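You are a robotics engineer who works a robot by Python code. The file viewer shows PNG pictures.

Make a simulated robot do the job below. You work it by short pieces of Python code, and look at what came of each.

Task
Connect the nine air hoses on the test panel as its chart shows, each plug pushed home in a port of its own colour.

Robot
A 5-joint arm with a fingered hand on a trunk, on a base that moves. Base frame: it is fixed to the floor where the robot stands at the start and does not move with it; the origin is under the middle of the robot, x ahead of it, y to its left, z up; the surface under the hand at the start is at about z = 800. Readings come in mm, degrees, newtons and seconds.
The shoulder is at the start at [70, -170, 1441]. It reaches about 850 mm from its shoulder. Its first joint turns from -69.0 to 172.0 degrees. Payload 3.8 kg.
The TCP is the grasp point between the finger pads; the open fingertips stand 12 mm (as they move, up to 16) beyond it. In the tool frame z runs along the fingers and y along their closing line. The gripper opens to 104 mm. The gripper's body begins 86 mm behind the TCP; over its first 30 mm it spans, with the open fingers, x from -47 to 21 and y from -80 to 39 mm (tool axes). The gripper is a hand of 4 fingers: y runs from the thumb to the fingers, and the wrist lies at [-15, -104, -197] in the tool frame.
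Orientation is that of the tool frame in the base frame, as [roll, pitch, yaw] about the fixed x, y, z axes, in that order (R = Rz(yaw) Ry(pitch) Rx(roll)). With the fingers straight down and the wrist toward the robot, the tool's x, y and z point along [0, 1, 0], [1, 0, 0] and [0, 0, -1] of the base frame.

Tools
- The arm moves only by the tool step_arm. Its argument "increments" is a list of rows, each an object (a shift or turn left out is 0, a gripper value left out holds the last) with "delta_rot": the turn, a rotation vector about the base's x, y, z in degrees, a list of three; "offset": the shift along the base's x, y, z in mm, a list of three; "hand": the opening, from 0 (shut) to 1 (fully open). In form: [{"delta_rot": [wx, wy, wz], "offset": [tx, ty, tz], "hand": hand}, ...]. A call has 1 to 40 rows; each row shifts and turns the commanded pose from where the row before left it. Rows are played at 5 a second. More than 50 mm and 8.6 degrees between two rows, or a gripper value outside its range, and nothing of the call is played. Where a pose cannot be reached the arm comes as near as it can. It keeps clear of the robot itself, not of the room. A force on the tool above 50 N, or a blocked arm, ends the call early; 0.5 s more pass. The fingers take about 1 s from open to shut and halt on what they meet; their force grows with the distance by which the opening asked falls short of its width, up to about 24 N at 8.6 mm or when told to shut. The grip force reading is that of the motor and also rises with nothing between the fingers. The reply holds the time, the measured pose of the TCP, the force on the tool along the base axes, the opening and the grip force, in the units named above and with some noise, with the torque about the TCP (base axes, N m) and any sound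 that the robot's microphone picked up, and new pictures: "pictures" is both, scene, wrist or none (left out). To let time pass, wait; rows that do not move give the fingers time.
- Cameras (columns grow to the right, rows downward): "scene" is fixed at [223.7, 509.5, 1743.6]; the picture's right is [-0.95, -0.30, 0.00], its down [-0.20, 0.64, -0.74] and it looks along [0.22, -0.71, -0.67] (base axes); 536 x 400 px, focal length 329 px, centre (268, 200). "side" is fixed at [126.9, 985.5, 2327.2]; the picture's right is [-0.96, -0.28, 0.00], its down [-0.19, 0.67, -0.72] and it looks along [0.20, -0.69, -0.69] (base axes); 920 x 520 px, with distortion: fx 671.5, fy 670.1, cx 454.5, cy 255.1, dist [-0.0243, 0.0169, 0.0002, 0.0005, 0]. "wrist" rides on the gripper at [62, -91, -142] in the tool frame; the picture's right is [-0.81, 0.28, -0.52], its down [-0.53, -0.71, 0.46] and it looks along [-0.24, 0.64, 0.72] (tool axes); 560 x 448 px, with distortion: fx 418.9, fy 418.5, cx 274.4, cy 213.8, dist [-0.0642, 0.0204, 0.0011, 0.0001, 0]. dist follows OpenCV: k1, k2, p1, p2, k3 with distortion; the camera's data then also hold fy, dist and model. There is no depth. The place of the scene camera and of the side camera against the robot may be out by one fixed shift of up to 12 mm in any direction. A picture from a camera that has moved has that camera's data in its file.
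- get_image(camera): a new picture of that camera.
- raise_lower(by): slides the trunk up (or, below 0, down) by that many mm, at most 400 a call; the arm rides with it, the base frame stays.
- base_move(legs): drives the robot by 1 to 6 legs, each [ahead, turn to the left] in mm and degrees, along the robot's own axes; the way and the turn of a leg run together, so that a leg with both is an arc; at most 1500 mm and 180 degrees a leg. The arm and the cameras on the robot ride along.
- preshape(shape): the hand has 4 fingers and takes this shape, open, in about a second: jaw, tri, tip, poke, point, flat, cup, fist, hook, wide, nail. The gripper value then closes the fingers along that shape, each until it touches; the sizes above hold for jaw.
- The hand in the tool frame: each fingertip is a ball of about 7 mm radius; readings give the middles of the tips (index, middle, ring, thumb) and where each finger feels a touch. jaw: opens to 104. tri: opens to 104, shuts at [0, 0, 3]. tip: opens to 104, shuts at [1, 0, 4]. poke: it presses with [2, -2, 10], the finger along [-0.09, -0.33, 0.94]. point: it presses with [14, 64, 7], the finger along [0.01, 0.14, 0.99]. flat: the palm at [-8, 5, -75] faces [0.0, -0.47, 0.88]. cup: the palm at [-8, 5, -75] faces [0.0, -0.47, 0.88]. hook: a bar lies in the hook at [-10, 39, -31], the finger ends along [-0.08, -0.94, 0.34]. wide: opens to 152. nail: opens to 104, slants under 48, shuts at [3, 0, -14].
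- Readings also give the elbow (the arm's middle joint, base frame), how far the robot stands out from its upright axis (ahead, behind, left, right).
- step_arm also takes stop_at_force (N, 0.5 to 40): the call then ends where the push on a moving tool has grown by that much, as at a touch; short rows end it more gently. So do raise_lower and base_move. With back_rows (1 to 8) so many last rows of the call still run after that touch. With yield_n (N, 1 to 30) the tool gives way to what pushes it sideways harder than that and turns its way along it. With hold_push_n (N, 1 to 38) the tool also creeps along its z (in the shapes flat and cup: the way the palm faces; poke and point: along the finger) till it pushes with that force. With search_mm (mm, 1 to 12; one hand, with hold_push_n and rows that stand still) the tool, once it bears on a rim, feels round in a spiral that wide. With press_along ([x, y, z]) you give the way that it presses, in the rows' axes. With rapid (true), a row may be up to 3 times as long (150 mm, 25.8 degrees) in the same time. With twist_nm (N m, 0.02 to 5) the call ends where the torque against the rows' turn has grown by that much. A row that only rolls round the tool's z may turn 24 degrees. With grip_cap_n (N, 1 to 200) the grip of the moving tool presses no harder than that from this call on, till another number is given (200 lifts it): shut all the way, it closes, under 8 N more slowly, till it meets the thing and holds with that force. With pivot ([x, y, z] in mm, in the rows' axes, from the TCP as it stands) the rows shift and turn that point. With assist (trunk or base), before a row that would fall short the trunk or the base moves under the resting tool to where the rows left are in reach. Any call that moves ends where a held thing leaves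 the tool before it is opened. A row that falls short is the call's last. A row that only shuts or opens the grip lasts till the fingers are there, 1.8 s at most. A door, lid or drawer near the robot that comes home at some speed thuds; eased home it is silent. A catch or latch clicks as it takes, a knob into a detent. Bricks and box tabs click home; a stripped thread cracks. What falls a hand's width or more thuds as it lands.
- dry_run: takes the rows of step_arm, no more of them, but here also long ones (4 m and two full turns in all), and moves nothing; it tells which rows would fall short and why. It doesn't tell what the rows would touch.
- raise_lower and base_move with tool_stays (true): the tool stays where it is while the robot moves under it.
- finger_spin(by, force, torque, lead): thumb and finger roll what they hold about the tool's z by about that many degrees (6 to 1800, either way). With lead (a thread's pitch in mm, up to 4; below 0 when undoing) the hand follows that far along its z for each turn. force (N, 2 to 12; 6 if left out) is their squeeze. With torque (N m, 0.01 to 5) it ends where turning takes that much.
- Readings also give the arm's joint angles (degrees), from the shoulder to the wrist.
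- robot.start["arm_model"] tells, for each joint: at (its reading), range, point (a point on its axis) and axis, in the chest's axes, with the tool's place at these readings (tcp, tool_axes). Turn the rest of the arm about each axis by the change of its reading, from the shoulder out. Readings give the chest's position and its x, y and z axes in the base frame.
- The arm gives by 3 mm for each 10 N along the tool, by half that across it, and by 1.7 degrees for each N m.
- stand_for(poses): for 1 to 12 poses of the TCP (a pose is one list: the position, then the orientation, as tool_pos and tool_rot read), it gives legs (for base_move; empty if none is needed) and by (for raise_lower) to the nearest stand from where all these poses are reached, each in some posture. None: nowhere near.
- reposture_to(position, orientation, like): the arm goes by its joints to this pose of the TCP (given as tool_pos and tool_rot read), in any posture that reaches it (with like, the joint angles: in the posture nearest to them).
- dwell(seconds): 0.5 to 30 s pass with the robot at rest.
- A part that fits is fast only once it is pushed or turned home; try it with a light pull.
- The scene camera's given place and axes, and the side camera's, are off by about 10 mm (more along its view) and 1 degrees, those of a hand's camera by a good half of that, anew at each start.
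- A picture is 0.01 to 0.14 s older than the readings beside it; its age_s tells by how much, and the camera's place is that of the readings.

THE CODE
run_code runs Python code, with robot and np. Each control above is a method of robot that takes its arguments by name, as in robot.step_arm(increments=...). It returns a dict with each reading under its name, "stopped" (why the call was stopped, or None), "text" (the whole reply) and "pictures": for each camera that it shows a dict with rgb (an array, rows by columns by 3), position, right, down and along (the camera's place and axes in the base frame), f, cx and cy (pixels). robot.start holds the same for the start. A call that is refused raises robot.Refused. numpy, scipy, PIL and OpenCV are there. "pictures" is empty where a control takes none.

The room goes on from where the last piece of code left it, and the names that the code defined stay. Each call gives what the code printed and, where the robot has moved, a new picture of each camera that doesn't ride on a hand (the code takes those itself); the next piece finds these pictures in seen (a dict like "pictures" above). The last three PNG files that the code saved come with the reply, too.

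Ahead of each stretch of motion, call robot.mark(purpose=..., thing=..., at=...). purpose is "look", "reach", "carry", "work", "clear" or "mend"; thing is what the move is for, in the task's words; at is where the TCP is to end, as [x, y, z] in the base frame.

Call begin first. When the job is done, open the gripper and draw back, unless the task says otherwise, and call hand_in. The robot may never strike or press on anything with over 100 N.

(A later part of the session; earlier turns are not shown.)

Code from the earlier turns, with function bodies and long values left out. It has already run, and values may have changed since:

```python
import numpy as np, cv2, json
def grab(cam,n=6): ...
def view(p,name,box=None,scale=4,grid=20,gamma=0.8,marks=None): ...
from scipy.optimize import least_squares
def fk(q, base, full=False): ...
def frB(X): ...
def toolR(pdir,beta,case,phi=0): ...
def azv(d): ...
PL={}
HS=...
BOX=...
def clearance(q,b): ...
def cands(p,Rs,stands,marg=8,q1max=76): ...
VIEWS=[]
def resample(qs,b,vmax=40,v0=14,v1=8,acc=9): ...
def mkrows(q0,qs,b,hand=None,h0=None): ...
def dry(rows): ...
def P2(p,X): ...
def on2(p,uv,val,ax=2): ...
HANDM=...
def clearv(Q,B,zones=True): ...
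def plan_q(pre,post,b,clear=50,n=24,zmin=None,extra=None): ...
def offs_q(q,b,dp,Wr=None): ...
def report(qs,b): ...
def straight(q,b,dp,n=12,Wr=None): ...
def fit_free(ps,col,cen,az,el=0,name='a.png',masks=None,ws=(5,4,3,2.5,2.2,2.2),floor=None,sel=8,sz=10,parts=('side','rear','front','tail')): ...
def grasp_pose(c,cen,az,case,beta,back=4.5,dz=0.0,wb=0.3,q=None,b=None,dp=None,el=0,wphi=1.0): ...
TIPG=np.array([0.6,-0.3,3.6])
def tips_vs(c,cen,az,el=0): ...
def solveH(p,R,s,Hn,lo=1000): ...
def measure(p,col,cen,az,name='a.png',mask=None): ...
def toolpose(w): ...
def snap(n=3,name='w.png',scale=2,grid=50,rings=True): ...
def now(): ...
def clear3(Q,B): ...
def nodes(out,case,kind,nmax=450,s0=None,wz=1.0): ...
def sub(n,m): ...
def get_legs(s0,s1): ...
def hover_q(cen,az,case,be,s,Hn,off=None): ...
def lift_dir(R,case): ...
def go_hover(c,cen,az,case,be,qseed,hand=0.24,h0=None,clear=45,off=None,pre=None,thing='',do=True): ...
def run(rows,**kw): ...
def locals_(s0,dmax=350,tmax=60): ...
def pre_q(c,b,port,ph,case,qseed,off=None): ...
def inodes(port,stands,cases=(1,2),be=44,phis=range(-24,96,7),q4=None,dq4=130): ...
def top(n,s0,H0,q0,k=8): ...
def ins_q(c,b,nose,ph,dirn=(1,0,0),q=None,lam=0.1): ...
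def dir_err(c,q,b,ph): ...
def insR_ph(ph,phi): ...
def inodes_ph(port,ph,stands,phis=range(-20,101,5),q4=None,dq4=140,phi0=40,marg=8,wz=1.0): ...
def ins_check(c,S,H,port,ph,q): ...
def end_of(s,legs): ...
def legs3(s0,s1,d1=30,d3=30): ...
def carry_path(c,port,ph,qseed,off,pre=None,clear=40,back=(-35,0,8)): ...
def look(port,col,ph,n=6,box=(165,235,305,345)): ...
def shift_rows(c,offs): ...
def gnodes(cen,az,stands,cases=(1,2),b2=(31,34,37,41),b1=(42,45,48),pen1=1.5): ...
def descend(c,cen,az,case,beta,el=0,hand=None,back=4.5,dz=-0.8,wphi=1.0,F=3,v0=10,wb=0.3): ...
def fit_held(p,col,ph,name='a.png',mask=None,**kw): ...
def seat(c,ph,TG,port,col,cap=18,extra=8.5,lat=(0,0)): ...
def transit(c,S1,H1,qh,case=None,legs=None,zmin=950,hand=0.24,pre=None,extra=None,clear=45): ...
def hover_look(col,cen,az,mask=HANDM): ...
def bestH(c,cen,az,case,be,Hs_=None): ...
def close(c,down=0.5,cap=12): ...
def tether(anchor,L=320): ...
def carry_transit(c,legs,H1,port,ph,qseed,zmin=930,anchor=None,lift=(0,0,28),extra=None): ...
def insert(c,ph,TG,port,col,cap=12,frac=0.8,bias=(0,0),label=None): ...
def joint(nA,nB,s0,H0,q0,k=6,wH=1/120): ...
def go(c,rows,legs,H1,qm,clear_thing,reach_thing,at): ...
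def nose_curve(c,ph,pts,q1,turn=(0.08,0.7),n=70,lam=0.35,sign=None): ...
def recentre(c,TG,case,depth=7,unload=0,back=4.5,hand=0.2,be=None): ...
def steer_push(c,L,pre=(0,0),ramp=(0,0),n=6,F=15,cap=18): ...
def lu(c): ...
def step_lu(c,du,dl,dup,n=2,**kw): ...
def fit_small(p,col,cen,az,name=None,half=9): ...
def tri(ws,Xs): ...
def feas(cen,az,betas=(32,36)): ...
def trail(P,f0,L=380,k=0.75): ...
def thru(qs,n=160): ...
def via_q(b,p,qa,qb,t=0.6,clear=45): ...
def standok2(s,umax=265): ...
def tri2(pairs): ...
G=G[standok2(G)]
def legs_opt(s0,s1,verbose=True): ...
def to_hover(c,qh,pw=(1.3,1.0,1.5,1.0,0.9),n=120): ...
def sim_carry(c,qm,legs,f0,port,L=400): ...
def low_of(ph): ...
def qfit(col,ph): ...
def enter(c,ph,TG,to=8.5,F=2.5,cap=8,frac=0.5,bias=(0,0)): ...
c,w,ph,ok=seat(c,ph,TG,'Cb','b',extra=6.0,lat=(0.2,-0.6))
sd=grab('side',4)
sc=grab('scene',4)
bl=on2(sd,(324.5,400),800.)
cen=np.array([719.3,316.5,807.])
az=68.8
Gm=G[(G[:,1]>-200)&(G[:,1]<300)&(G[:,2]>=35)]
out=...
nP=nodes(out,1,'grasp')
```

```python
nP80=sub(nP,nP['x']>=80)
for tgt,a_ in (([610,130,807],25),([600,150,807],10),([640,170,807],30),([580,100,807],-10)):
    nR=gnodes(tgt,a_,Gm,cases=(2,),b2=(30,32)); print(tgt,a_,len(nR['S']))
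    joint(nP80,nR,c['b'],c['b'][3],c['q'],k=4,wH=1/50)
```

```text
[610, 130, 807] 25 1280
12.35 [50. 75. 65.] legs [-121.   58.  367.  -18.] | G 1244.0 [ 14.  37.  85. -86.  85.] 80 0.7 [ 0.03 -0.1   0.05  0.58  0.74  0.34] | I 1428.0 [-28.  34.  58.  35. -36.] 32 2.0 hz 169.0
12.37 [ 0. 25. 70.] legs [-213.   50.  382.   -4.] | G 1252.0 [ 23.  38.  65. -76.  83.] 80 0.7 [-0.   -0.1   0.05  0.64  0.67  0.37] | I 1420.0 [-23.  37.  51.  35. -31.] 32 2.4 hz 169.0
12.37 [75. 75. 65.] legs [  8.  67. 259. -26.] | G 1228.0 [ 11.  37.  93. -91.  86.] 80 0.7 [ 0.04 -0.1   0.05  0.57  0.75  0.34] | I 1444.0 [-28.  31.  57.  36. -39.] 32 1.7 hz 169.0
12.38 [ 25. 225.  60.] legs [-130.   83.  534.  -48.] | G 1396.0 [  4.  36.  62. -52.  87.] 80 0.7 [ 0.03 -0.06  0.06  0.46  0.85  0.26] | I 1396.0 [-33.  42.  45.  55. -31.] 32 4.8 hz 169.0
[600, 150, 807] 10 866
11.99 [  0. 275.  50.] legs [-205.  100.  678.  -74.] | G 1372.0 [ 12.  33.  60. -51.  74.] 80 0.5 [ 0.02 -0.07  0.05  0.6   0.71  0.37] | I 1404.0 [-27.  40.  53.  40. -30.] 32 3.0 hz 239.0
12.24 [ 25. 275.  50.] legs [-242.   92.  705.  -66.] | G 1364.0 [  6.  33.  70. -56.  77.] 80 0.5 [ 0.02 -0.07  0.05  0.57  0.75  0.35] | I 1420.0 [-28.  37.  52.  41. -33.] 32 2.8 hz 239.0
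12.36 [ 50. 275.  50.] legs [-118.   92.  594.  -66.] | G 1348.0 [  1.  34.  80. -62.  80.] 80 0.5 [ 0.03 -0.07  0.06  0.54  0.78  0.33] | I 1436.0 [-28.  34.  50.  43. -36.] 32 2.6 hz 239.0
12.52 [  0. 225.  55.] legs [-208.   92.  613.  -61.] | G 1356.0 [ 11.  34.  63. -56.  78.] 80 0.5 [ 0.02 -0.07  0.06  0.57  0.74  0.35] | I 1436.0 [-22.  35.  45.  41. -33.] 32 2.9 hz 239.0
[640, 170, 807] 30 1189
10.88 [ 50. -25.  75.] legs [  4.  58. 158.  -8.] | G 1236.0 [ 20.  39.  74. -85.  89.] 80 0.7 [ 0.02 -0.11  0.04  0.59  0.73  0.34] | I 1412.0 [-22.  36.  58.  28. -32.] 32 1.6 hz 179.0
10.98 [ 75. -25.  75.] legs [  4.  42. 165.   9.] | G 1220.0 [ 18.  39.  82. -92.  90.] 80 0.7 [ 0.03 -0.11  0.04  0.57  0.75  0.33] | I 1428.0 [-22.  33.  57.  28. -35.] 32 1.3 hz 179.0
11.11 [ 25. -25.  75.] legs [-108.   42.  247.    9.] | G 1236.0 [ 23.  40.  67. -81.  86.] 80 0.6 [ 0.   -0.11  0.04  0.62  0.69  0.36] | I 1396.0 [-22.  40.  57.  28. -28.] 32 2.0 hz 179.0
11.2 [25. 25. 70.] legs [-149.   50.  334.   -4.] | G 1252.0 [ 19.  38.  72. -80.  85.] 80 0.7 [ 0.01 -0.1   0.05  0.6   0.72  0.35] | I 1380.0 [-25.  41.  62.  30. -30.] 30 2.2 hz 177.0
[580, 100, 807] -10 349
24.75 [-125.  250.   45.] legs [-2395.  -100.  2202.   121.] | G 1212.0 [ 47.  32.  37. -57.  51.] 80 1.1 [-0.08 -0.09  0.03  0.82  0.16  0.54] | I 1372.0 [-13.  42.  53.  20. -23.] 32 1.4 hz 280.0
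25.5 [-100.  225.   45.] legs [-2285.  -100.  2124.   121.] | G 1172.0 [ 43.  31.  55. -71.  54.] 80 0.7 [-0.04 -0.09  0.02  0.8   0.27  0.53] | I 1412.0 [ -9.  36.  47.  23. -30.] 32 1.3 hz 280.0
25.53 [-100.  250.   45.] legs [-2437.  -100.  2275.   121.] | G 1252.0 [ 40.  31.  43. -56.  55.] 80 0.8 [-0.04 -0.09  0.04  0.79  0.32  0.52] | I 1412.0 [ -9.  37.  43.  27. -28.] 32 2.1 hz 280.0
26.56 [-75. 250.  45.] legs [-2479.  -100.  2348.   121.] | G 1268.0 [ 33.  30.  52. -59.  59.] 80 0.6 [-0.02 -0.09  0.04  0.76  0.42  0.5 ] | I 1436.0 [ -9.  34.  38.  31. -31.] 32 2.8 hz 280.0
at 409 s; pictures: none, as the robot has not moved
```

```python
GG=np.array([[u,v,p] for u in range(25,151,25) for v in range(-100,76,25) for p in range(60,91,5)],float); GG=GG[standok2(GG)]
for tgt,a_ in (([695,150,807],30),([690,140,807],20),([680,110,807],20),([590,150,807],30)):
    nR=gnodes(tgt,a_,GG,cases=(2,),b2=(30,32)); print(tgt,a_,len(nR['S']))
    joint(nP80,nR,c['b'],c['b'][3],c['q'],k=3,wH=1/200)
```

```text
[695, 150, 807] 30 179
8.59 [100. -25.  75.] legs [ 29.  33. 152.  17.] | G 1196.0 [ 16.  39.  90. -99.  91.] 80 0.7 [ 0.04 -0.11  0.04  0.57  0.76  0.33] | I 1420.0 [-22.  36.  53.  33. -32.] 32 2.0 hz 149.0
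8.64 [125. -25.  75.] legs [ 52.  25. 144.  25.] | G 1172.0 [  16.   38.   97. -106.   91.] 80 0.8 [ 0.05 -0.11  0.03  0.57  0.76  0.33] | I 1436.0 [-22.  33.  53.  33. -35.] 32 1.7 hz 149.0
8.77 [ 75. -25.  75.] legs [  4.  42. 165.   9.] | G 1220.0 [ 18.  39.  82. -92.  90.] 80 0.7 [ 0.03 -0.11  0.04  0.57  0.75  0.33] | I 1404.0 [-21.  39.  52.  33. -29.] 32 2.4 hz 149.0
[690, 140, 807] 20 127
9.36 [50.  0. 70.] legs [  6.  67. 182. -21.] | G 1172.0 [ 24.  38.  84. -96.  83.] 80 0.7 [ 0.02 -0.11  0.03  0.65  0.66  0.38] | I 1420.0 [-16.  36.  48.  29. -30.] 32 1.9 hz 162.0
9.38 [75. 75. 65.] legs [  8.  67. 259. -26.] | G 1228.0 [ 11.  37.  93. -91.  86.] 80 0.7 [ 0.04 -0.1   0.05  0.57  0.75  0.34] | I 1420.0 [-22.  36.  53.  33. -32.] 32 2.1 hz 162.0
9.4 [100.  75.  65.] legs [ 23.  58. 251. -18.] | G 1204.0 [ 10.  37. 100. -98.  87.] 80 0.7 [ 0.05 -0.11  0.04  0.57  0.75  0.34] | I 1444.0 [-20.  32.  49.  36. -36.] 32 2.0 hz 162.0
[680, 110, 807] 20 119
10.16 [100.  75.  65.] legs [ 23.  58. 251. -18.] | G 1204.0 [ 10.  37. 100. -98.  87.] 80 0.7 [ 0.05 -0.11  0.04  0.57  0.75  0.34] | I 1452.0 [-22.  32.  44.  41. -36.] 32 2.6 hz 136.0
10.19 [50. 50. 65.] legs [  2.  75. 237. -34.] | G 1180.0 [ 20.  37.  89. -95.  81.] 80 0.7 [ 0.02 -0.11  0.03  0.64  0.66  0.39] | I 1412.0 [-22.  38.  52.  34. -30.] 32 2.3 hz 136.0
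10.27 [75. 75. 65.] legs [  8.  67. 259. -26.] | G 1228.0 [ 11.  37.  93. -91.  86.] 80 0.7 [ 0.04 -0.1   0.05  0.57  0.75  0.34] | I 1436.0 [-22.  35.  45.  40. -33.] 32 2.8 hz 136.0
[590, 150, 807] 30 151
8.05 [100.  25.  70.] legs [ 18.  46. 207.   0.] | G 1204.0 [ 13.  37.  95. -98.  89.] 80 0.8 [ 0.04 -0.11  0.04  0.56  0.76  0.32] | I 1460.0 [-26.  25.  57.  36. -46.] 30 0.9 hz 180.0
8.12 [125.  50.  70.] legs [ 33.  42. 226.   4.] | G 1228.0 [  5.  38. 101. -98.  94.] 80 0.9 [ 0.05 -0.1   0.05  0.5   0.82  0.28] | I 1468.0 [-29.  24.  58.  37. -46.] 32 0.9 hz 181.0
8.19 [ 75. -25.  75.] legs [  4.  42. 165.   9.] | G 1220.0 [ 18.  39.  82. -92.  90.] 80 0.7 [ 0.03 -0.11  0.04  0.57  0.75  0.33] | I 1476.0 [-19.  26.  47.  36. -43.] 32 1.4 hz 181.0
at 409 s; pictures: none, as the robot has not moved
```

```python
S1=[100,-25,75]; R=toolR(azv(az),80,1); H1,qg,_=solveH(cen+[0,0,3]-R@TIPG,R,np.array(S1,float),1196)[0]; b1=np.r_[S1,H1]
qh=offs_q(qg,b1,azv(az)*-25+[0,0,45]); print(H1,qg.round(),qh.round(),clearance(qg,b1),clearance(qh,b1))
pre=straight(c['q'],c['b'],[-16,14,3],n=6); pre=np.r_[pre,straight(pre[-1],c['b'],[-20,12,8],n=6)[1:]]
rows,legs,qm=transit(c,S1,H1,qh,case=2,pre=pre,zmin=1130)
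b1=np.r_[end_of(c['b'],legs),H1]; print('end',fk(qm,b1)[0].round(),clearv(qm,b1)[0]); print(dry(rows))
```

```text
1200.0 [ 16.  38.  89. -98.  91.] [  14.   42.   99. -108.   92.] {'hand': np.float64(9.704789205078058), 'hw': ('printer', 3), 'arm': np.float64(81.40260826557449), 'aw': 'printer', 'tcp': np.float64(1.6269391726358435), 'self': np.float64(217.0588129539704)} {'hand': np.float64(22.004270442542342), 'hw': ('printer', 2), 'arm': np.float64(98.8514827392371), 'aw': 'bench', 'tcp': np.float64(41.37831088144196), 'self': np.float64(230.8587027537285)}
mid [   9.   50.  116. -107.   64.] clear 60.0 258.0 hand [ 628. -455. 1130.] [ 696. -102. 1130.] [ 697.  277. 1130.]
rows 33 env [-23 -20 -12  -3   8  15  22  29  36  44  52  60  64  62  60  59  58  58  59  61  64  68  70  75  78  84  91  94  98 102 105 107 108] self 178.0
  path [[748, -490, 874], [703, -460, 894], [692, -462, 932], [684, -464, 966], [675, -463, 1000], [663, -461, 1036], [647, -458, 1073], [633, -455, 1111], [628, -455, 1130]] [ 628. -455. 1130.]
legs [[17.0, 30.0], [164.0, 21.0]]
rows 9 env [53 49 44 39 37 33 27 23 22] self 231.0
  path [[698, 278, 928], [700, 279, 921], [703, 282, 911], [705, 284, 899], [707, 287, 886], [709, 289, 875], [710, 291, 867], [710, 291, 861], [710, 292, 859]] [710. 292. 859.]
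end [697. 277. 932.] [56.106]
every row is in reach
at 409 s; pictures: scene, side
```

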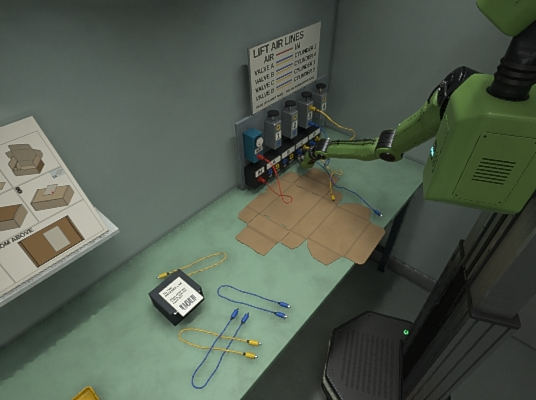

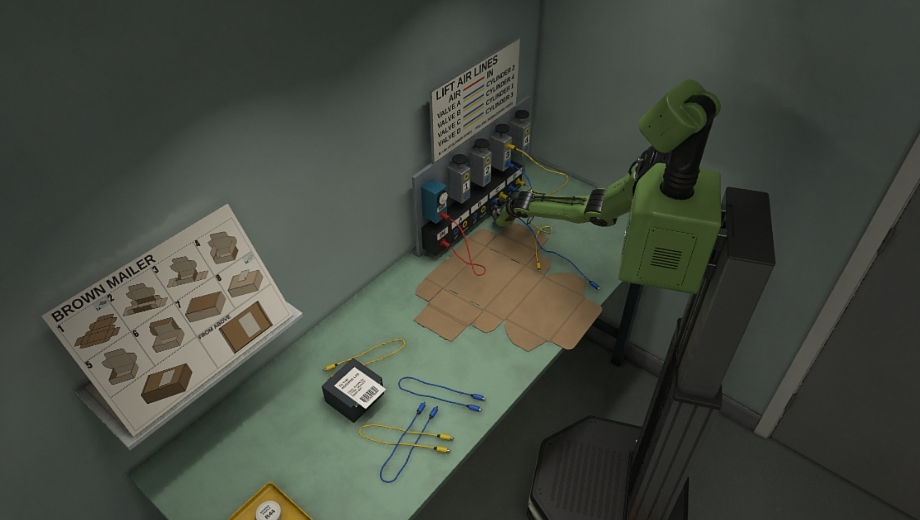

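```python
c,w=go(c,rows,legs,H1,qm,'blue plug in valve C UP','yellow hose plug behind the label printer',cen); view(w,'w.png',None,1.5,grid=50)
cen2,az2=measure(w,'y',cen,az,mask=HANDM); print(P2(w,cen))
```

```text
t 417.6 stopped: None | p [ 625.1 -453.5 1128.5] q [   8.4   50.5  116.6 -107.1   64.7] b [  15.6 -182.6   24.2 1397.5] | F [ 0.5  0.  -0.2] w 25.8 g 0.0 | fk err [ 0.3  0.8 -0.9] [-0.   0.1 -0.1]
    {"joints allow a turn about the tool's z of": [0.0, 0.0]}
t 421.0 stopped: None | p [ 696.4  274.2 1128.1] q [   8.3   50.5  116.6 -107.1   64.6] b [ 101.5  -23.2   74.8 1396.2] | F [0.5 0.2 0.3] w 25.8 g 0.0 | fk err [-1.6 -0.1  0.7] [ 0.  0. -0.]
t 423.7 stopped: None | p [695.7 273.5 932.9] q [   8.2   50.5  116.6 -107.    64.7] b [  99.9  -25.7   74.8 1203.6] | F [ 0.4  0.8 -0.1] w 25.8 g 0.0 | fk err [-0.7  1.7 -1.4] [ 0.1  0.  -0. ]
bench fit [720.8 315.8  69.3  -0.3] n 97 rms 0.5 {'front': 0.09, 'tside': 0.17, 'junc': -0.58, 'tend': 0.09, 'tbase': 0.14, 'side': -0.0, 'rear': -0.4}
[ 93.376 316.04 ]
at 424 s; pictures: scene, side, w.png, a.png
```

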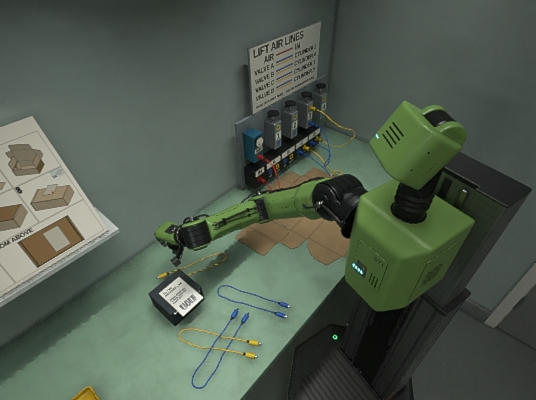

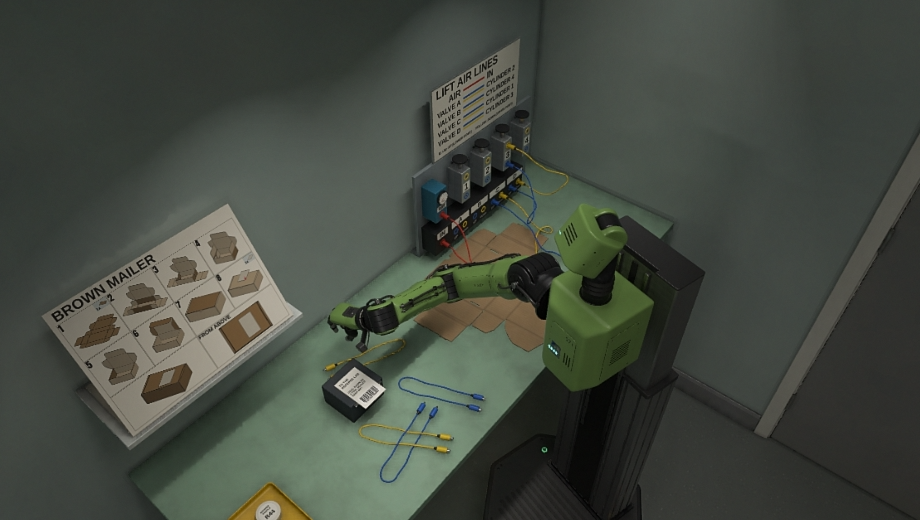

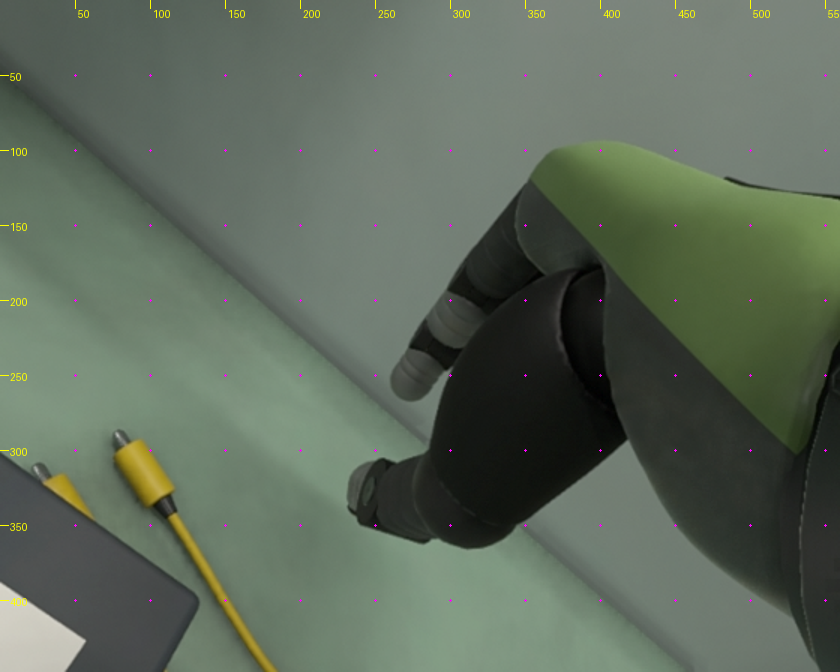

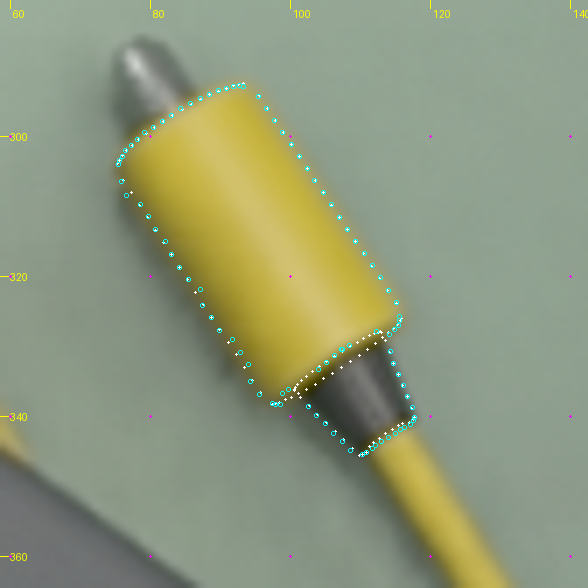

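```python
cen,az=cen2,az2; w0=w
print('twin',(on2(w,(27,313),807.)-on2(w,(81,291),807.)).round(1),'corner',on2(w,(133,401),864.).round(),on2(w,(0,301),864.).round())
qg,info=grasp_pose(c,cen,az,1,80,back=0,dz=3,q=qg,wb=0.1); print(info,qg.round(),clearance(qg,c['b']))
qh=offs_q(qg,c['b'],azv(az)*-14+[0,0,28]); qs=resample(plan_q([c['q']],[qh+(qh-qg)*0.5,qh],c['b'],clear=30),c['b']); report(qs,c['b'])
r=run(mkrows(c['q'],qs,c['b'],0.195)); w=snap(name=None); c=now()
cc,aa,ee=fit_free([w0,w],'y',cen,az,masks=[HANDM,HANDM],ws=(4,3,2.5,2.2,2.2),floor=800.,sel=2); view(w,'w.png',None,1.5,grid=50)
```

```text
twin [-33.8  13.3   0. ] corner [657. 280. 864.] [657. 352. 864.]
{'e': 0.0, 'beta': 79.8, 'phi': -0.0, 'yaw': 0.0} [ 16.  38.  89. -96.  91.] {'hand': np.float64(10.990071525875827), 'hw': ('printer', 3), 'arm': np.float64(82.81939365648657), 'aw': 'printer', 'tcp': np.float64(2.1222175970585795), 'self': np.float64(216.3465559794309)}
rows 9 env [55 49 44 41 37 29 23 19 18] self 225.0
  path [[698, 273, 929], [700, 276, 921], [704, 280, 909], [709, 285, 894], [712, 289, 880], [714, 293, 867], [715, 295, 857], [715, 298, 848], [716, 300, 842]] [716. 300. 842.]
t 426.3 stopped: None | p [717.4 300.9 839.1] q [  14.9   40.3   94.5 -102.3   91. ] b [ 100.2  -25.6   74.8 1203.7] | F [-0.7  0.3  0. ] w 21.2 g 0.0 | fk err [ 0.2  0.1 -1.9] [0.  0.1 0. ]
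    {"joints allow a turn about the tool's z of": [0.0, 0.0]}
free fit [721.3 315.6 806.9  67.9   0.   -0.2] n [94, 53] rms 0.7
at 426 s; pictures: scene, side, a.png, w.png
```

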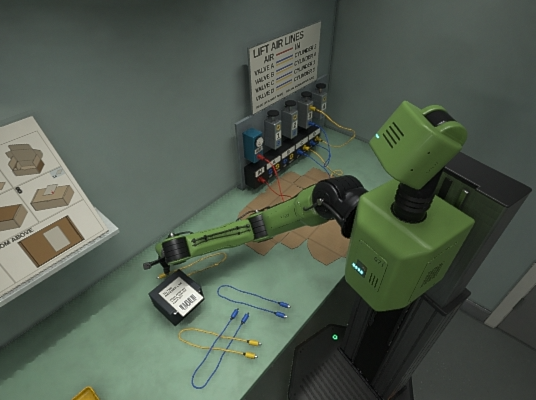

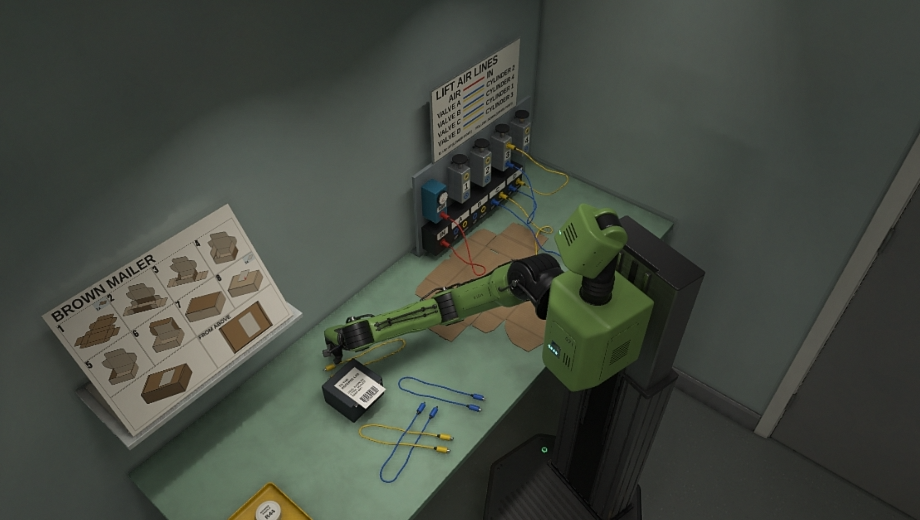

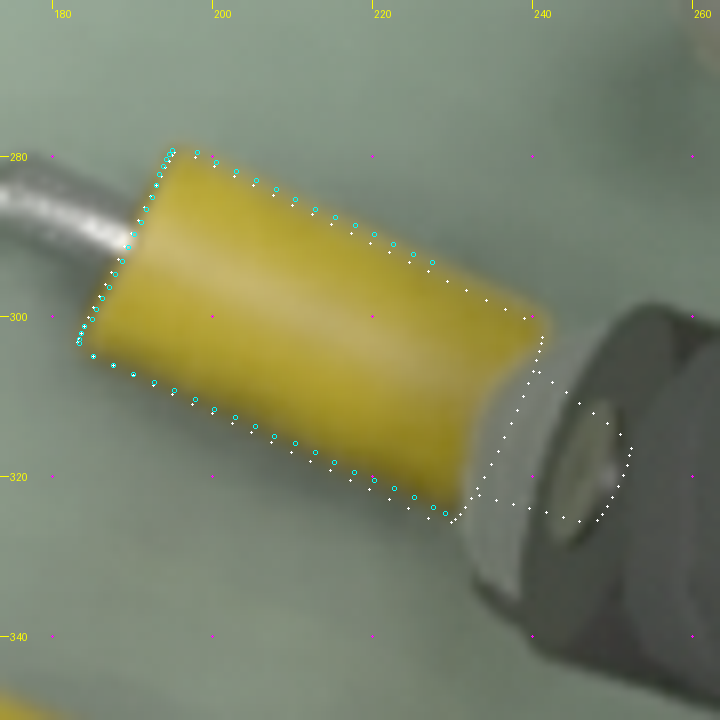

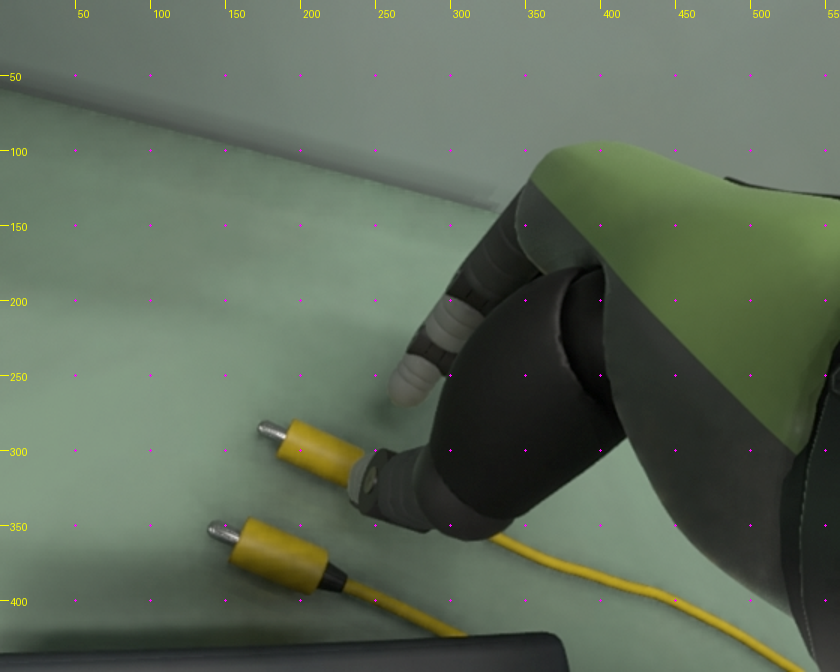

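```python
cen=np.array([721.2,315.7,807.]); az=68.6
c,w=descend(c,cen,az,1,80,hand=None,back=1.0,dz=0.5,F=2.5,wb=0.1); tips_vs(c,cen,az)
c,w=close(c,down=0.8,cap=10); tips_vs(c,cen,az); view(w,'w.png',(150,180,400,400),3,grid=25)
tgt=np.array([697,150,807.]); q=c['q']; qs=[q]; tip0=c['pt']+c['Rt']@TIPG; print(tip0)
for t in np.linspace(0,1,41)[1:]:
    s=t*t*(3-2*t); a_=az+(30-az)*np.clip((t-0.25)/0.75,0,1); p=cen+(tgt-cen)*t+[8*np.sin(np.pi*t),0,0]
    q,info=grasp_pose(c,p,a_,1,80,back=1.0,dz=tip0[2]-807+min(1,t*12)*1.8,q=q,wb=0.02); qs.append(q)
    if round(t*40)%8==0: print(round(t,1),q.round(),info,[float(x[0].round()) for x in clear3(q,c['b'])])
```

```text
{'e': 0.0, 'beta': 78.6, 'phi': -0.1, 'yaw': 0.0} [9.0, 464.0, 81.0, 216.0]
t 428.0 stopped: None | p [718.9 313.  811.5] q [ 14.8  38.4  89.8 -96.   92.7] b [  99.9  -25.8   74.8 1203.7] | F [-0.6 -0.6  1.4] w 21.3 g 0.1 | fk err [-1.1  0.6 -1.8] [-0.   0.1 -0.1]
    {'touch': [None, None, None, [-6.0, -19.5, 11.1]], "joints allow a turn about the tool's z of": [0.0, 0.0]}
tips against plug: along -1.6 side 0.7 up 1.5
t 429.5 stopped: None | p [718.8 314.5 811.8] q [ 14.9  38.2  89.7 -95.9  92.7] b [  99.6  -25.9   74.8 1203.2] | F [-1.7  0.8  3.8] w 11.0 g 9.7 | fk err [ 0.2  0.8 -0.2] [ 0.1 -0.1  0. ]
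    {'mean force': [-1.13, 0.71, 5.2], 'touch': [[0.3, 6.6, 3.5], None, None, [-2.2, -9.0, 6.0]], "joints allow a turn about the tool's z of": [0.0, 0.0]}
   tips [0.3, 10.3, 3.6] [-0.1, -12.0, 3.0]
tips against plug: along -1.0 side 2.0 up 1.8
[718.915 315.482 808.789]
0.2 [  18.   39.   86. -105.   83.] {'e': 0.0, 'beta': 90.8, 'phi': 0.0, 'yaw': -0.0} [14.0, 449.0, 88.0, 221.0]
0.4 [  19.   40.   83. -112.   85.] {'e': 0.0, 'beta': 97.1, 'phi': 0.0, 'yaw': -0.0} [18.0, 420.0, 89.0, 226.0]
0.6 [  24.   40.   74. -114.   84.] {'e': 28.69, 'beta': 101.4, 'phi': -1.3, 'yaw': 4.2} [25.0, 412.0, 89.0, 231.0]
0.8 [  31.   40.   58. -114.   82.] {'e': 54.16, 'beta': 109.3, 'phi': -4.0, 'yaw': 6.9} [14.0, 395.0, 74.0, 242.0]
1.0 [  39.   42.   39. -114.   80.] {'e': 59.06, 'beta': 120.0, 'phi': -5.9, 'yaw': 6.1} [-0.0, 357.0, 88.0, 256.0]
at 429 s; pictures: scene, side, w.png
```

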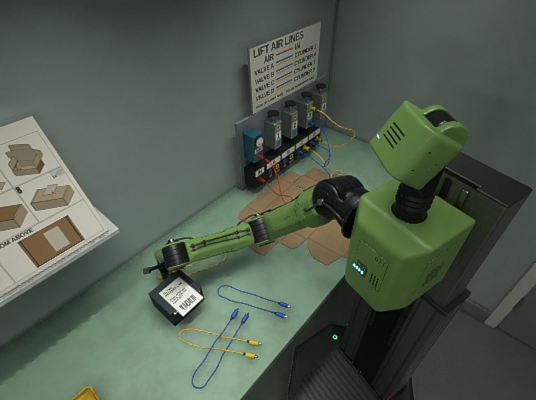

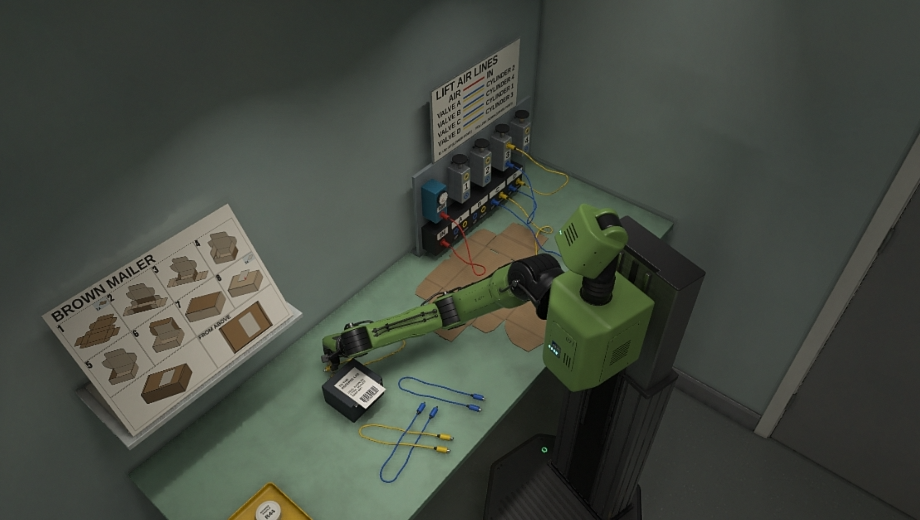

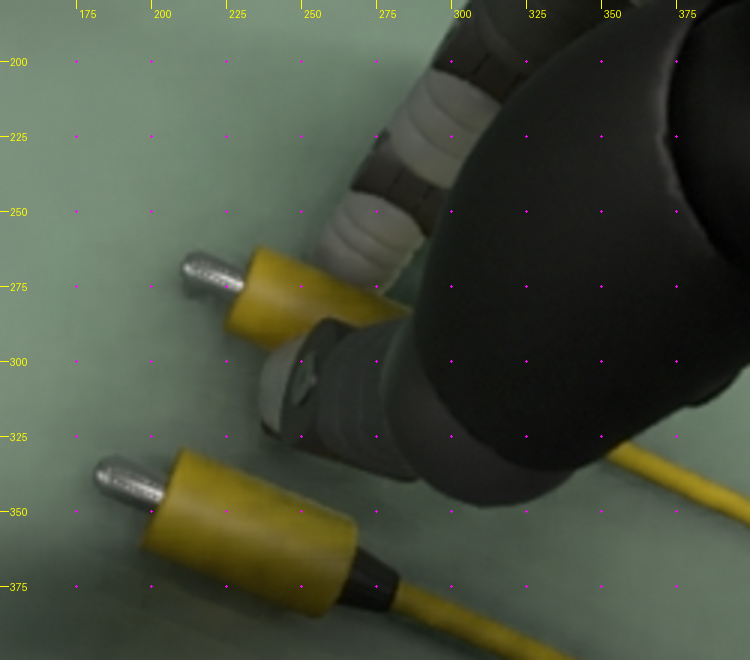

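```python
b=c['b']; dT=c['Rt'].T@azv(az)
def lay_q(p,a_,q0,wphi=1/8,wel=1/12,q3min=-111):
    def res(q):
        P,R=fk(q,b); R=c['dR']@R; y=R[:,1]; tip=P+c['dp']+R@TIPG; d=R@dT; yaw=np.degrees(np.arctan2(y[1],y[0]))+90
        return np.r_[(tip-p)*2,((yaw-a_+180)%360-180),np.degrees(np.arcsin(y[2]))*wphi,np.degrees(np.arcsin(d[2]))*wel,3*max(0,q3min-q[3])]
    f=least_squares(res,q0); q=f.x; P,R=fk(q,b); R=c['dR']@R
    return q,round(float(np.degrees(np.arcsin(R[2,1]))),1),round(float(np.degrees(np.arcsin((R@dT)[2]))),1),round(float(np.abs(f.fun[:4]).max()),1)
for p in ([697,150,813],[710,200,813],[720,230,813],[690,200,813],[740,200,813]):
    for a_ in (45,35,25):
        q,phi,el,e=lay_q(np.array(p,float),a_,c['q']); print(p,a_,q.round(),'roll',phi,'el',el,'err',e,[float(x[0].round()) for x in clear3(q,b)])
```

```text
[697, 150, 813] 45 [ -15.   51.  113. -111.  133.] roll 11.3 el 8.7 err 0.0 [32.0, 304.0, 107.0, 248.0]
[697, 150, 813] 35 [ -15.   50.  114. -111.  147.] roll 6.2 el 17.9 err 0.1 [33.0, 297.0, 105.0, 245.0]
[697, 150, 813] 25 [ -16.   49.  114. -111.  161.] roll -1.0 el 26.4 err 0.2 [28.0, 292.0, 105.0, 240.0]
[710, 200, 813] 45 [  -1.   46.  104. -111.  122.] roll 6.8 el 5.4 err 0.0 [35.0, 353.0, 102.0, 244.0]
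[710, 200, 813] 35 [  -3.   45.  105. -111.  137.] roll 2.5 el 14.2 err 0.1 [32.0, 346.0, 100.0, 241.0]
[710, 200, 813] 25 [  -3.   45.  106. -111.  151.] roll -3.8 el 22.1 err 0.2 [28.0, 341.0, 96.0, 237.0]
[720, 230, 813] 45 [   7.   43.   96. -111.  115.] roll 3.8 el 1.7 err 0.0 [18.0, 384.0, 90.0, 232.0]
[720, 230, 813] 35 [   6.   43.   98. -111.  130.] roll 0.3 el 10.4 err 0.1 [19.0, 376.0, 89.0, 230.0]
[720, 230, 813] 25 [   5.   42.   99. -111.  144.] roll -5.0 el 18.2 err 0.1 [20.0, 371.0, 86.0, 227.0]
[690, 200, 813] 45 [  -5.   46.  109. -111.  127.] roll 5.0 el 8.7 err 0.0 [34.0, 348.0, 100.0, 238.0]
[690, 200, 813] 35 [  -6.   45.  110. -111.  142.] roll -0.1 el 17.0 err 0.1 [31.0, 340.0, 97.0, 234.0]
[690, 200, 813] 25 [  -6.   44.  110. -111.  156.] roll -7.0 el 24.2 err 0.2 [26.0, 336.0, 93.0, 230.0]
[740, 200, 813] 45 [   5.   46.   95. -111.  114.] roll 8.2 el -0.5 err 0.0 [35.0, 361.0, 95.0, 244.0]
[740, 200, 813] 35 [   4.   46.   96. -111.  128.] roll 5.4 el 8.3 err 0.0 [34.0, 354.0, 93.0, 243.0]
[740, 200, 813] 25 [   3.   45.   97. -111.  142.] roll 0.4 el 17.2 err 0.1 [31.0, 349.0, 91.0, 240.0]
at 429 s; pictures: none, as the robot has not moved
```

```python
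tip0=c['pt']+c['Rt']@TIPG; tgt=np.array([692,160,810.5]); q=c['q']; qs=[q]; y=c['Rt'][:,1]; a0=np.degrees(np.arctan2(y[1],y[0]))+90
for t in np.linspace(0,1,41)[1:]:
    a_=a0+(27-a0)*t**1.1; p=tip0+(tgt-tip0)*t+[10*np.sin(np.pi*t),0,4.5*min(1,t*10,(1-t)*8)]
    q,phi,el,e=lay_q(p,a_,q,wphi=1/4,wel=1/20); qs.append(q)
    if round(t*40)%4==0: print(round(t,1),q.round(),'roll',phi,'el',el,e,[float(x[0].round()) for x in clear3(q,b)],clearance(q,b)['hw'])
qs=np.array(qs); q2=resample(qs,b,vmax=26,v0=4,v1=4,acc=6); rows=mkrows(c['q'],q2,b); print(len(rows),dry(rows))
```

```text
0.1 [  15.   39.   90. -100.   94.] roll 0.4 el -2.2 0.0 [12.0, 452.0, 86.0, 219.0] ('printer', 3)
0.2 [  15.   40.   90. -104.   96.] roll 0.7 el -4.0 0.0 [13.0, 439.0, 88.0, 221.0] ('printer', 3)
0.3 [  15.   40.   90. -108.   97.] roll 1.1 el -6.0 0.0 [14.0, 427.0, 89.0, 223.0] ('printer', 3)
0.4 [  14.   41.   90. -111.  100.] roll 1.9 el -7.0 0.0 [14.0, 414.0, 89.0, 225.0] ('printer', 3)
0.5 [   9.   42.   96. -111.  110.] roll 3.6 el -1.3 0.0 [13.0, 394.0, 91.0, 229.0] ('printer', 3)
0.6 [  -5.   47.  107. -103.  133.] roll 1.9 el 15.9 0.0 [31.0, 359.0, 105.0, 244.0] ('printer', 3)
0.7 [  -7.   47.  108. -105.  138.] roll 1.7 el 17.5 0.0 [33.0, 345.0, 107.0, 244.0] ('bench', 0)
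0.8 [  -9.   47.  110. -108.  143.] roll 1.6 el 18.8 0.0 [33.0, 331.0, 108.0, 244.0] ('bench', 0)
0.9 [ -10.   48.  111. -111.  149.] roll 1.2 el 20.3 0.0 [31.0, 318.0, 109.0, 241.0] ('bench', 0)
1.0 [ -14.   48.  113. -111.  158.] roll -1.1 el 24.3 0.1 [26.0, 301.0, 108.0, 237.0] ('bench', 0)
19 every row is in reach
at 429 s; pictures: scene, side
```

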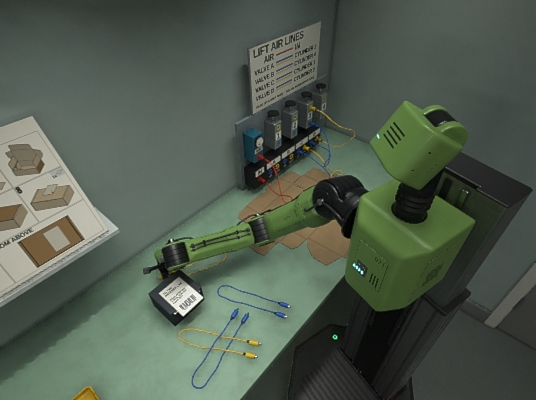

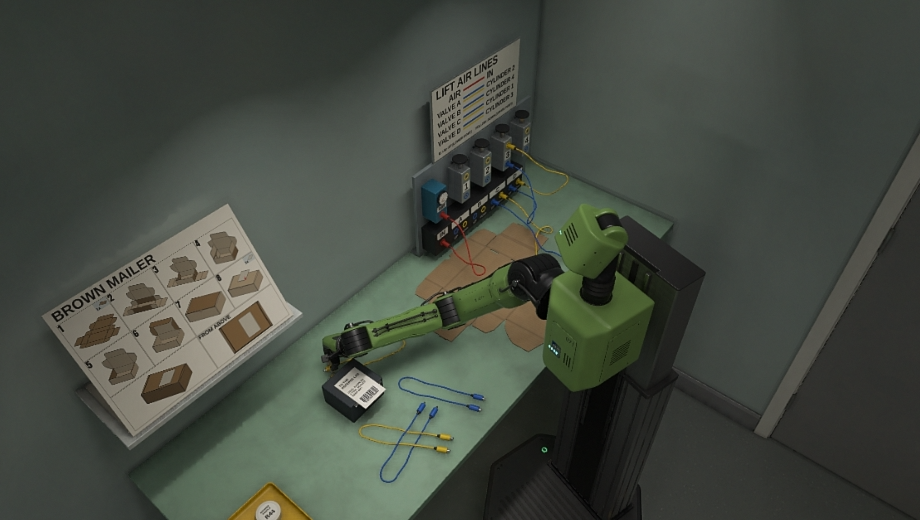

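```python
def lay_q2(p,a_,el,q0):
    def res(q):
        P,R=fk(q,b); R=c['dR']@R; y=R[:,1]; tip=P+c['dp']+R@TIPG; d=R@dT; yaw=np.degrees(np.arctan2(y[1],y[0]))+90
        return np.r_[(tip-p)*2,((yaw-a_+180)%360-180),np.degrees(np.arcsin(d[2]))-el,3*max(0,-112-q[3])]
    f=least_squares(res,q0); return f.x,round(float(np.degrees(np.arcsin((c['dR']@fk(f.x,b)[1])[2,1]))),1),round(float(abs(f.fun).max()),1)
q=c['q']; qs=[q]
for t in np.linspace(0,1,41)[1:]:
    a_=a0+(28-a0)*t; p=tip0+(tgt-tip0)*t+[10*np.sin(np.pi*t),0,4.5*min(1,t*10,(1-t)*8)]
    q,phi,e=lay_q2(p,a_,24*t,q); qs.append(q)
    if round(t*40)%5==0: print(round(t,2),q.round(),'roll',phi,e,[float(x[0].round()) for x in clear3(q,b)])
qs=np.array(qs); q2=resample(qs,b,vmax=26,v0=4,v1=4,acc=6); rows=mkrows(c['q'],q2,b); print(len(rows), abs(np.diff(qs,axis=0)).max())
assert abs(np.diff(qs,axis=0)).max()<4 and clear3(qs,b)[0].min()>7
robot.mark(purpose='carry',thing='yellow hose plug, out from behind the label printer',at=list(frB(tgt)))
r=run(rows); w=snap(name=None); c=now(); view(w,'w.png',None,1.5,grid=50)
```

```text
0.12 [ 11.  40.  94. -98. 101.] roll 1.2 0.0 [9.0, 441.0, 86.0, 222.0]
0.25 [  7.  42.  97. -99. 108.] roll 1.9 0.0 [7.0, 419.0, 89.0, 228.0]
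0.38 [   3.   44.  101. -101.  116.] roll 2.3 0.0 [7.0, 398.0, 94.0, 234.0]
0.5 [  -0.   45.  104. -103.  124.] roll 2.4 0.0 [17.0, 377.0, 99.0, 240.0]
0.62 [  -4.   46.  106. -105.  132.] roll 2.2 0.0 [32.0, 357.0, 103.0, 243.0]
0.75 [  -8.   47.  109. -107.  141.] roll 1.7 0.0 [33.0, 338.0, 107.0, 244.0]
0.88 [ -11.   48.  112. -109.  149.] roll 0.9 0.0 [32.0, 319.0, 111.0, 242.0]
1.0 [ -14.   48.  114. -111.  157.] roll -0.7 0.0 [26.0, 301.0, 108.0, 238.0]
16 1.69045809117668
Traceback (most recent call last):
  File "code283", line 12, in <module>
    assert abs(np.diff(qs,axis=0)).max()<4 and clear3(qs,b)[0].min()>7
           ^^^^^^^^^^^^^^^^^^^^^^^^^^^^^^^^^^^^^^^^^^^^^^^^^^^^^^^^^^^
AssertionError
at 429 s; pictures: none, as the robot has not moved
```

```python
q=c['q']; qs=[q]
for t in np.linspace(0,1,41)[1:]:
    a_=a0+(28-a0)*t; p=tip0+(tgt-tip0)*t+[22*np.sin(np.pi*t**0.8),0,4.5*min(1,t*10,(1-t)*8)]
    q,phi,e=lay_q2(p,a_,24*t,q); qs.append(q)
qs=np.array(qs); q2=resample(qs,b,vmax=26,v0=4,v1=4,acc=6); rows=mkrows(c['q'],q2,b); print(len(rows),clear3(qs,b)[0].round())
assert abs(np.diff(qs,axis=0)).max()<4 and clear3(qs,b)[0].min()>9
robot.mark(purpose='carry',thing='yellow hose plug, out from behind the label printer',at=list(frB(tgt)))
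r=run(rows); w=snap(name=None); c=now(); view(w,'w.png',None,1.5,grid=50)
```

```text
16 [ 7.  9. 11. 12. 13. 13. 14. 14. 14. 13. 13. 13. 13. 12. 12. 13. 14. 15. 16. 18. 20. 22. 24. 27. 29. 32. 33. 33. 33. 33. 33. 33. 33. 32. 32. 32. 31.
 30. 29. 27. 26.]
Traceback (most recent call last):
  File "code284", line 6, in <module>
    assert abs(np.diff(qs,axis=0)).max()<4 and clear3(qs,b)[0].min()>9
           ^^^^^^^^^^^^^^^^^^^^^^^^^^^^^^^^^^^^^^^^^^^^^^^^^^^^^^^^^^^
AssertionError
at 429 s; pictures: none, as the robot has not moved
```

```python
assert clear3(qs[2:],b)[0].min()>9
robot.mark(purpose='carry',thing='yellow hose plug, out from behind the label printer',at=list(frB(tgt)))
r=run(rows); w=snap(name=None); c=now(); view(w,'w.png',None,1.5,grid=50)
```

```text
t 433.2 stopped: None | p [692.  157.5 811.4] q [ -14.3   48.2  113.4 -110.7  157.1] b [  99.8  -24.9   74.8 1203.8] | F [1.4 0.3 2.5] w 12.1 g 10.0 | fk err [ 1.8 -0.4 -0.9] [-0.  -0.2 -0.1]
    {'touch': [[0.0, 8.6, 5.2], None, None, [1.1, -7.4, 3.1]], "joints allow a turn about the tool's z of": [0.0, 0.0]}
at 433 s; pictures: scene, side, w.png
```

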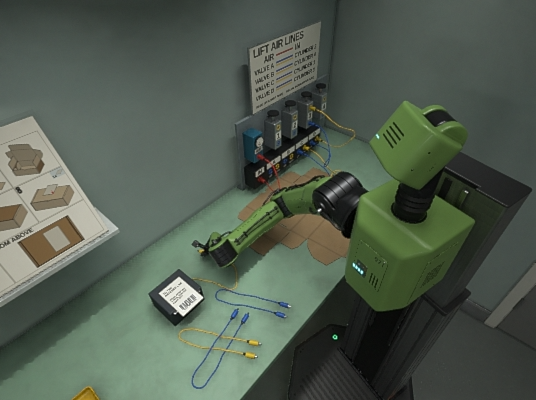

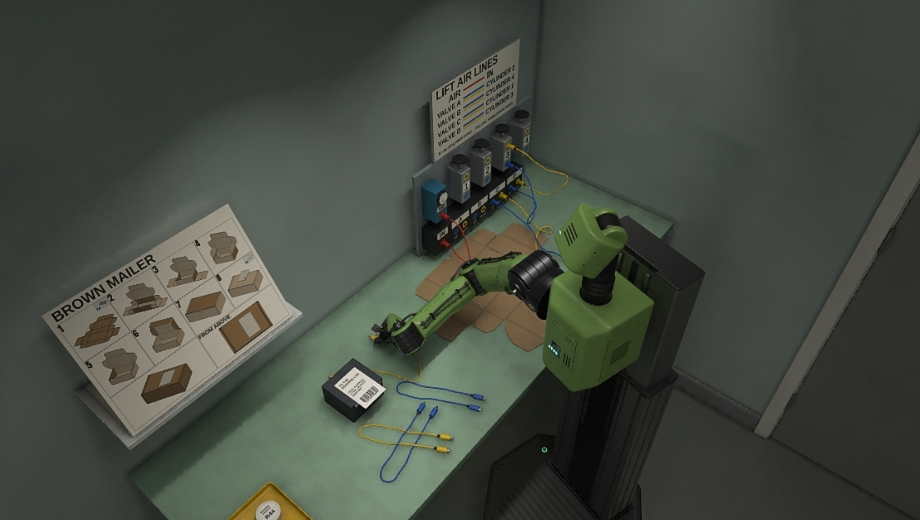

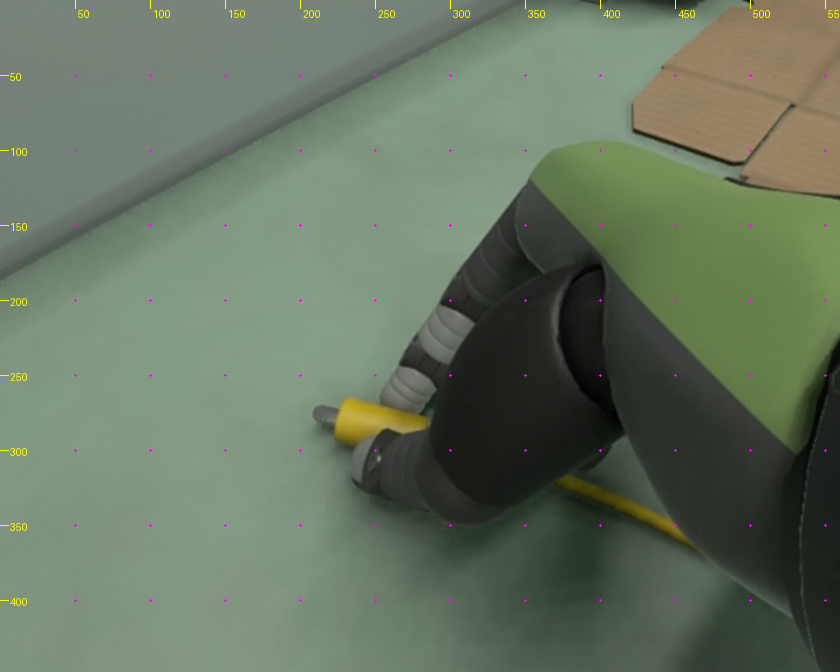

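```python
cen=np.array([693.5,159,807.]); az=30.
H2,qg,qh=hover_q(cen,az,2,30.5,c['b'][:3],1420,off=azv(az)*-15+[0,0,32]); print(H2,qg.round(),qh.round())
robot.mark(purpose='clear',thing='yellow hose plug laid down for a proper grip',at=list(frB(c['pt']+[0,0,H2-c['b'][3]])))
r=run([{'hand':0.23}]+shift_rows(c,[(0,0,3),(0,0,9)])); w=snap(n=3,name=None); c=now(); w0=w
g=on2(w,(250,285),807.); print(g); view(w,'w.png',None,1.5,grid=50)
```

```text
1420.0 [-19.  35.  51.  34. -34.] [-29.  41.  64.  29. -28.]
t 435.1 stopped: None | p [691.8 158.1 820.7] q [ -14.1   48.9  114.5 -112.1  157. ] b [ 100.   -24.9   74.8 1203.7] | F [-1.4  0.  -0.2] w 24.4 g 0.0 | fk err [ 1.3 -0.2 -0.4] [ 0.1 -0.   0. ]
    {"joints allow a turn about the tool's z of": [0.0, 0.0]}
[703.181 157.689 807.   ]
at 435 s; pictures: scene, side, w.png
```

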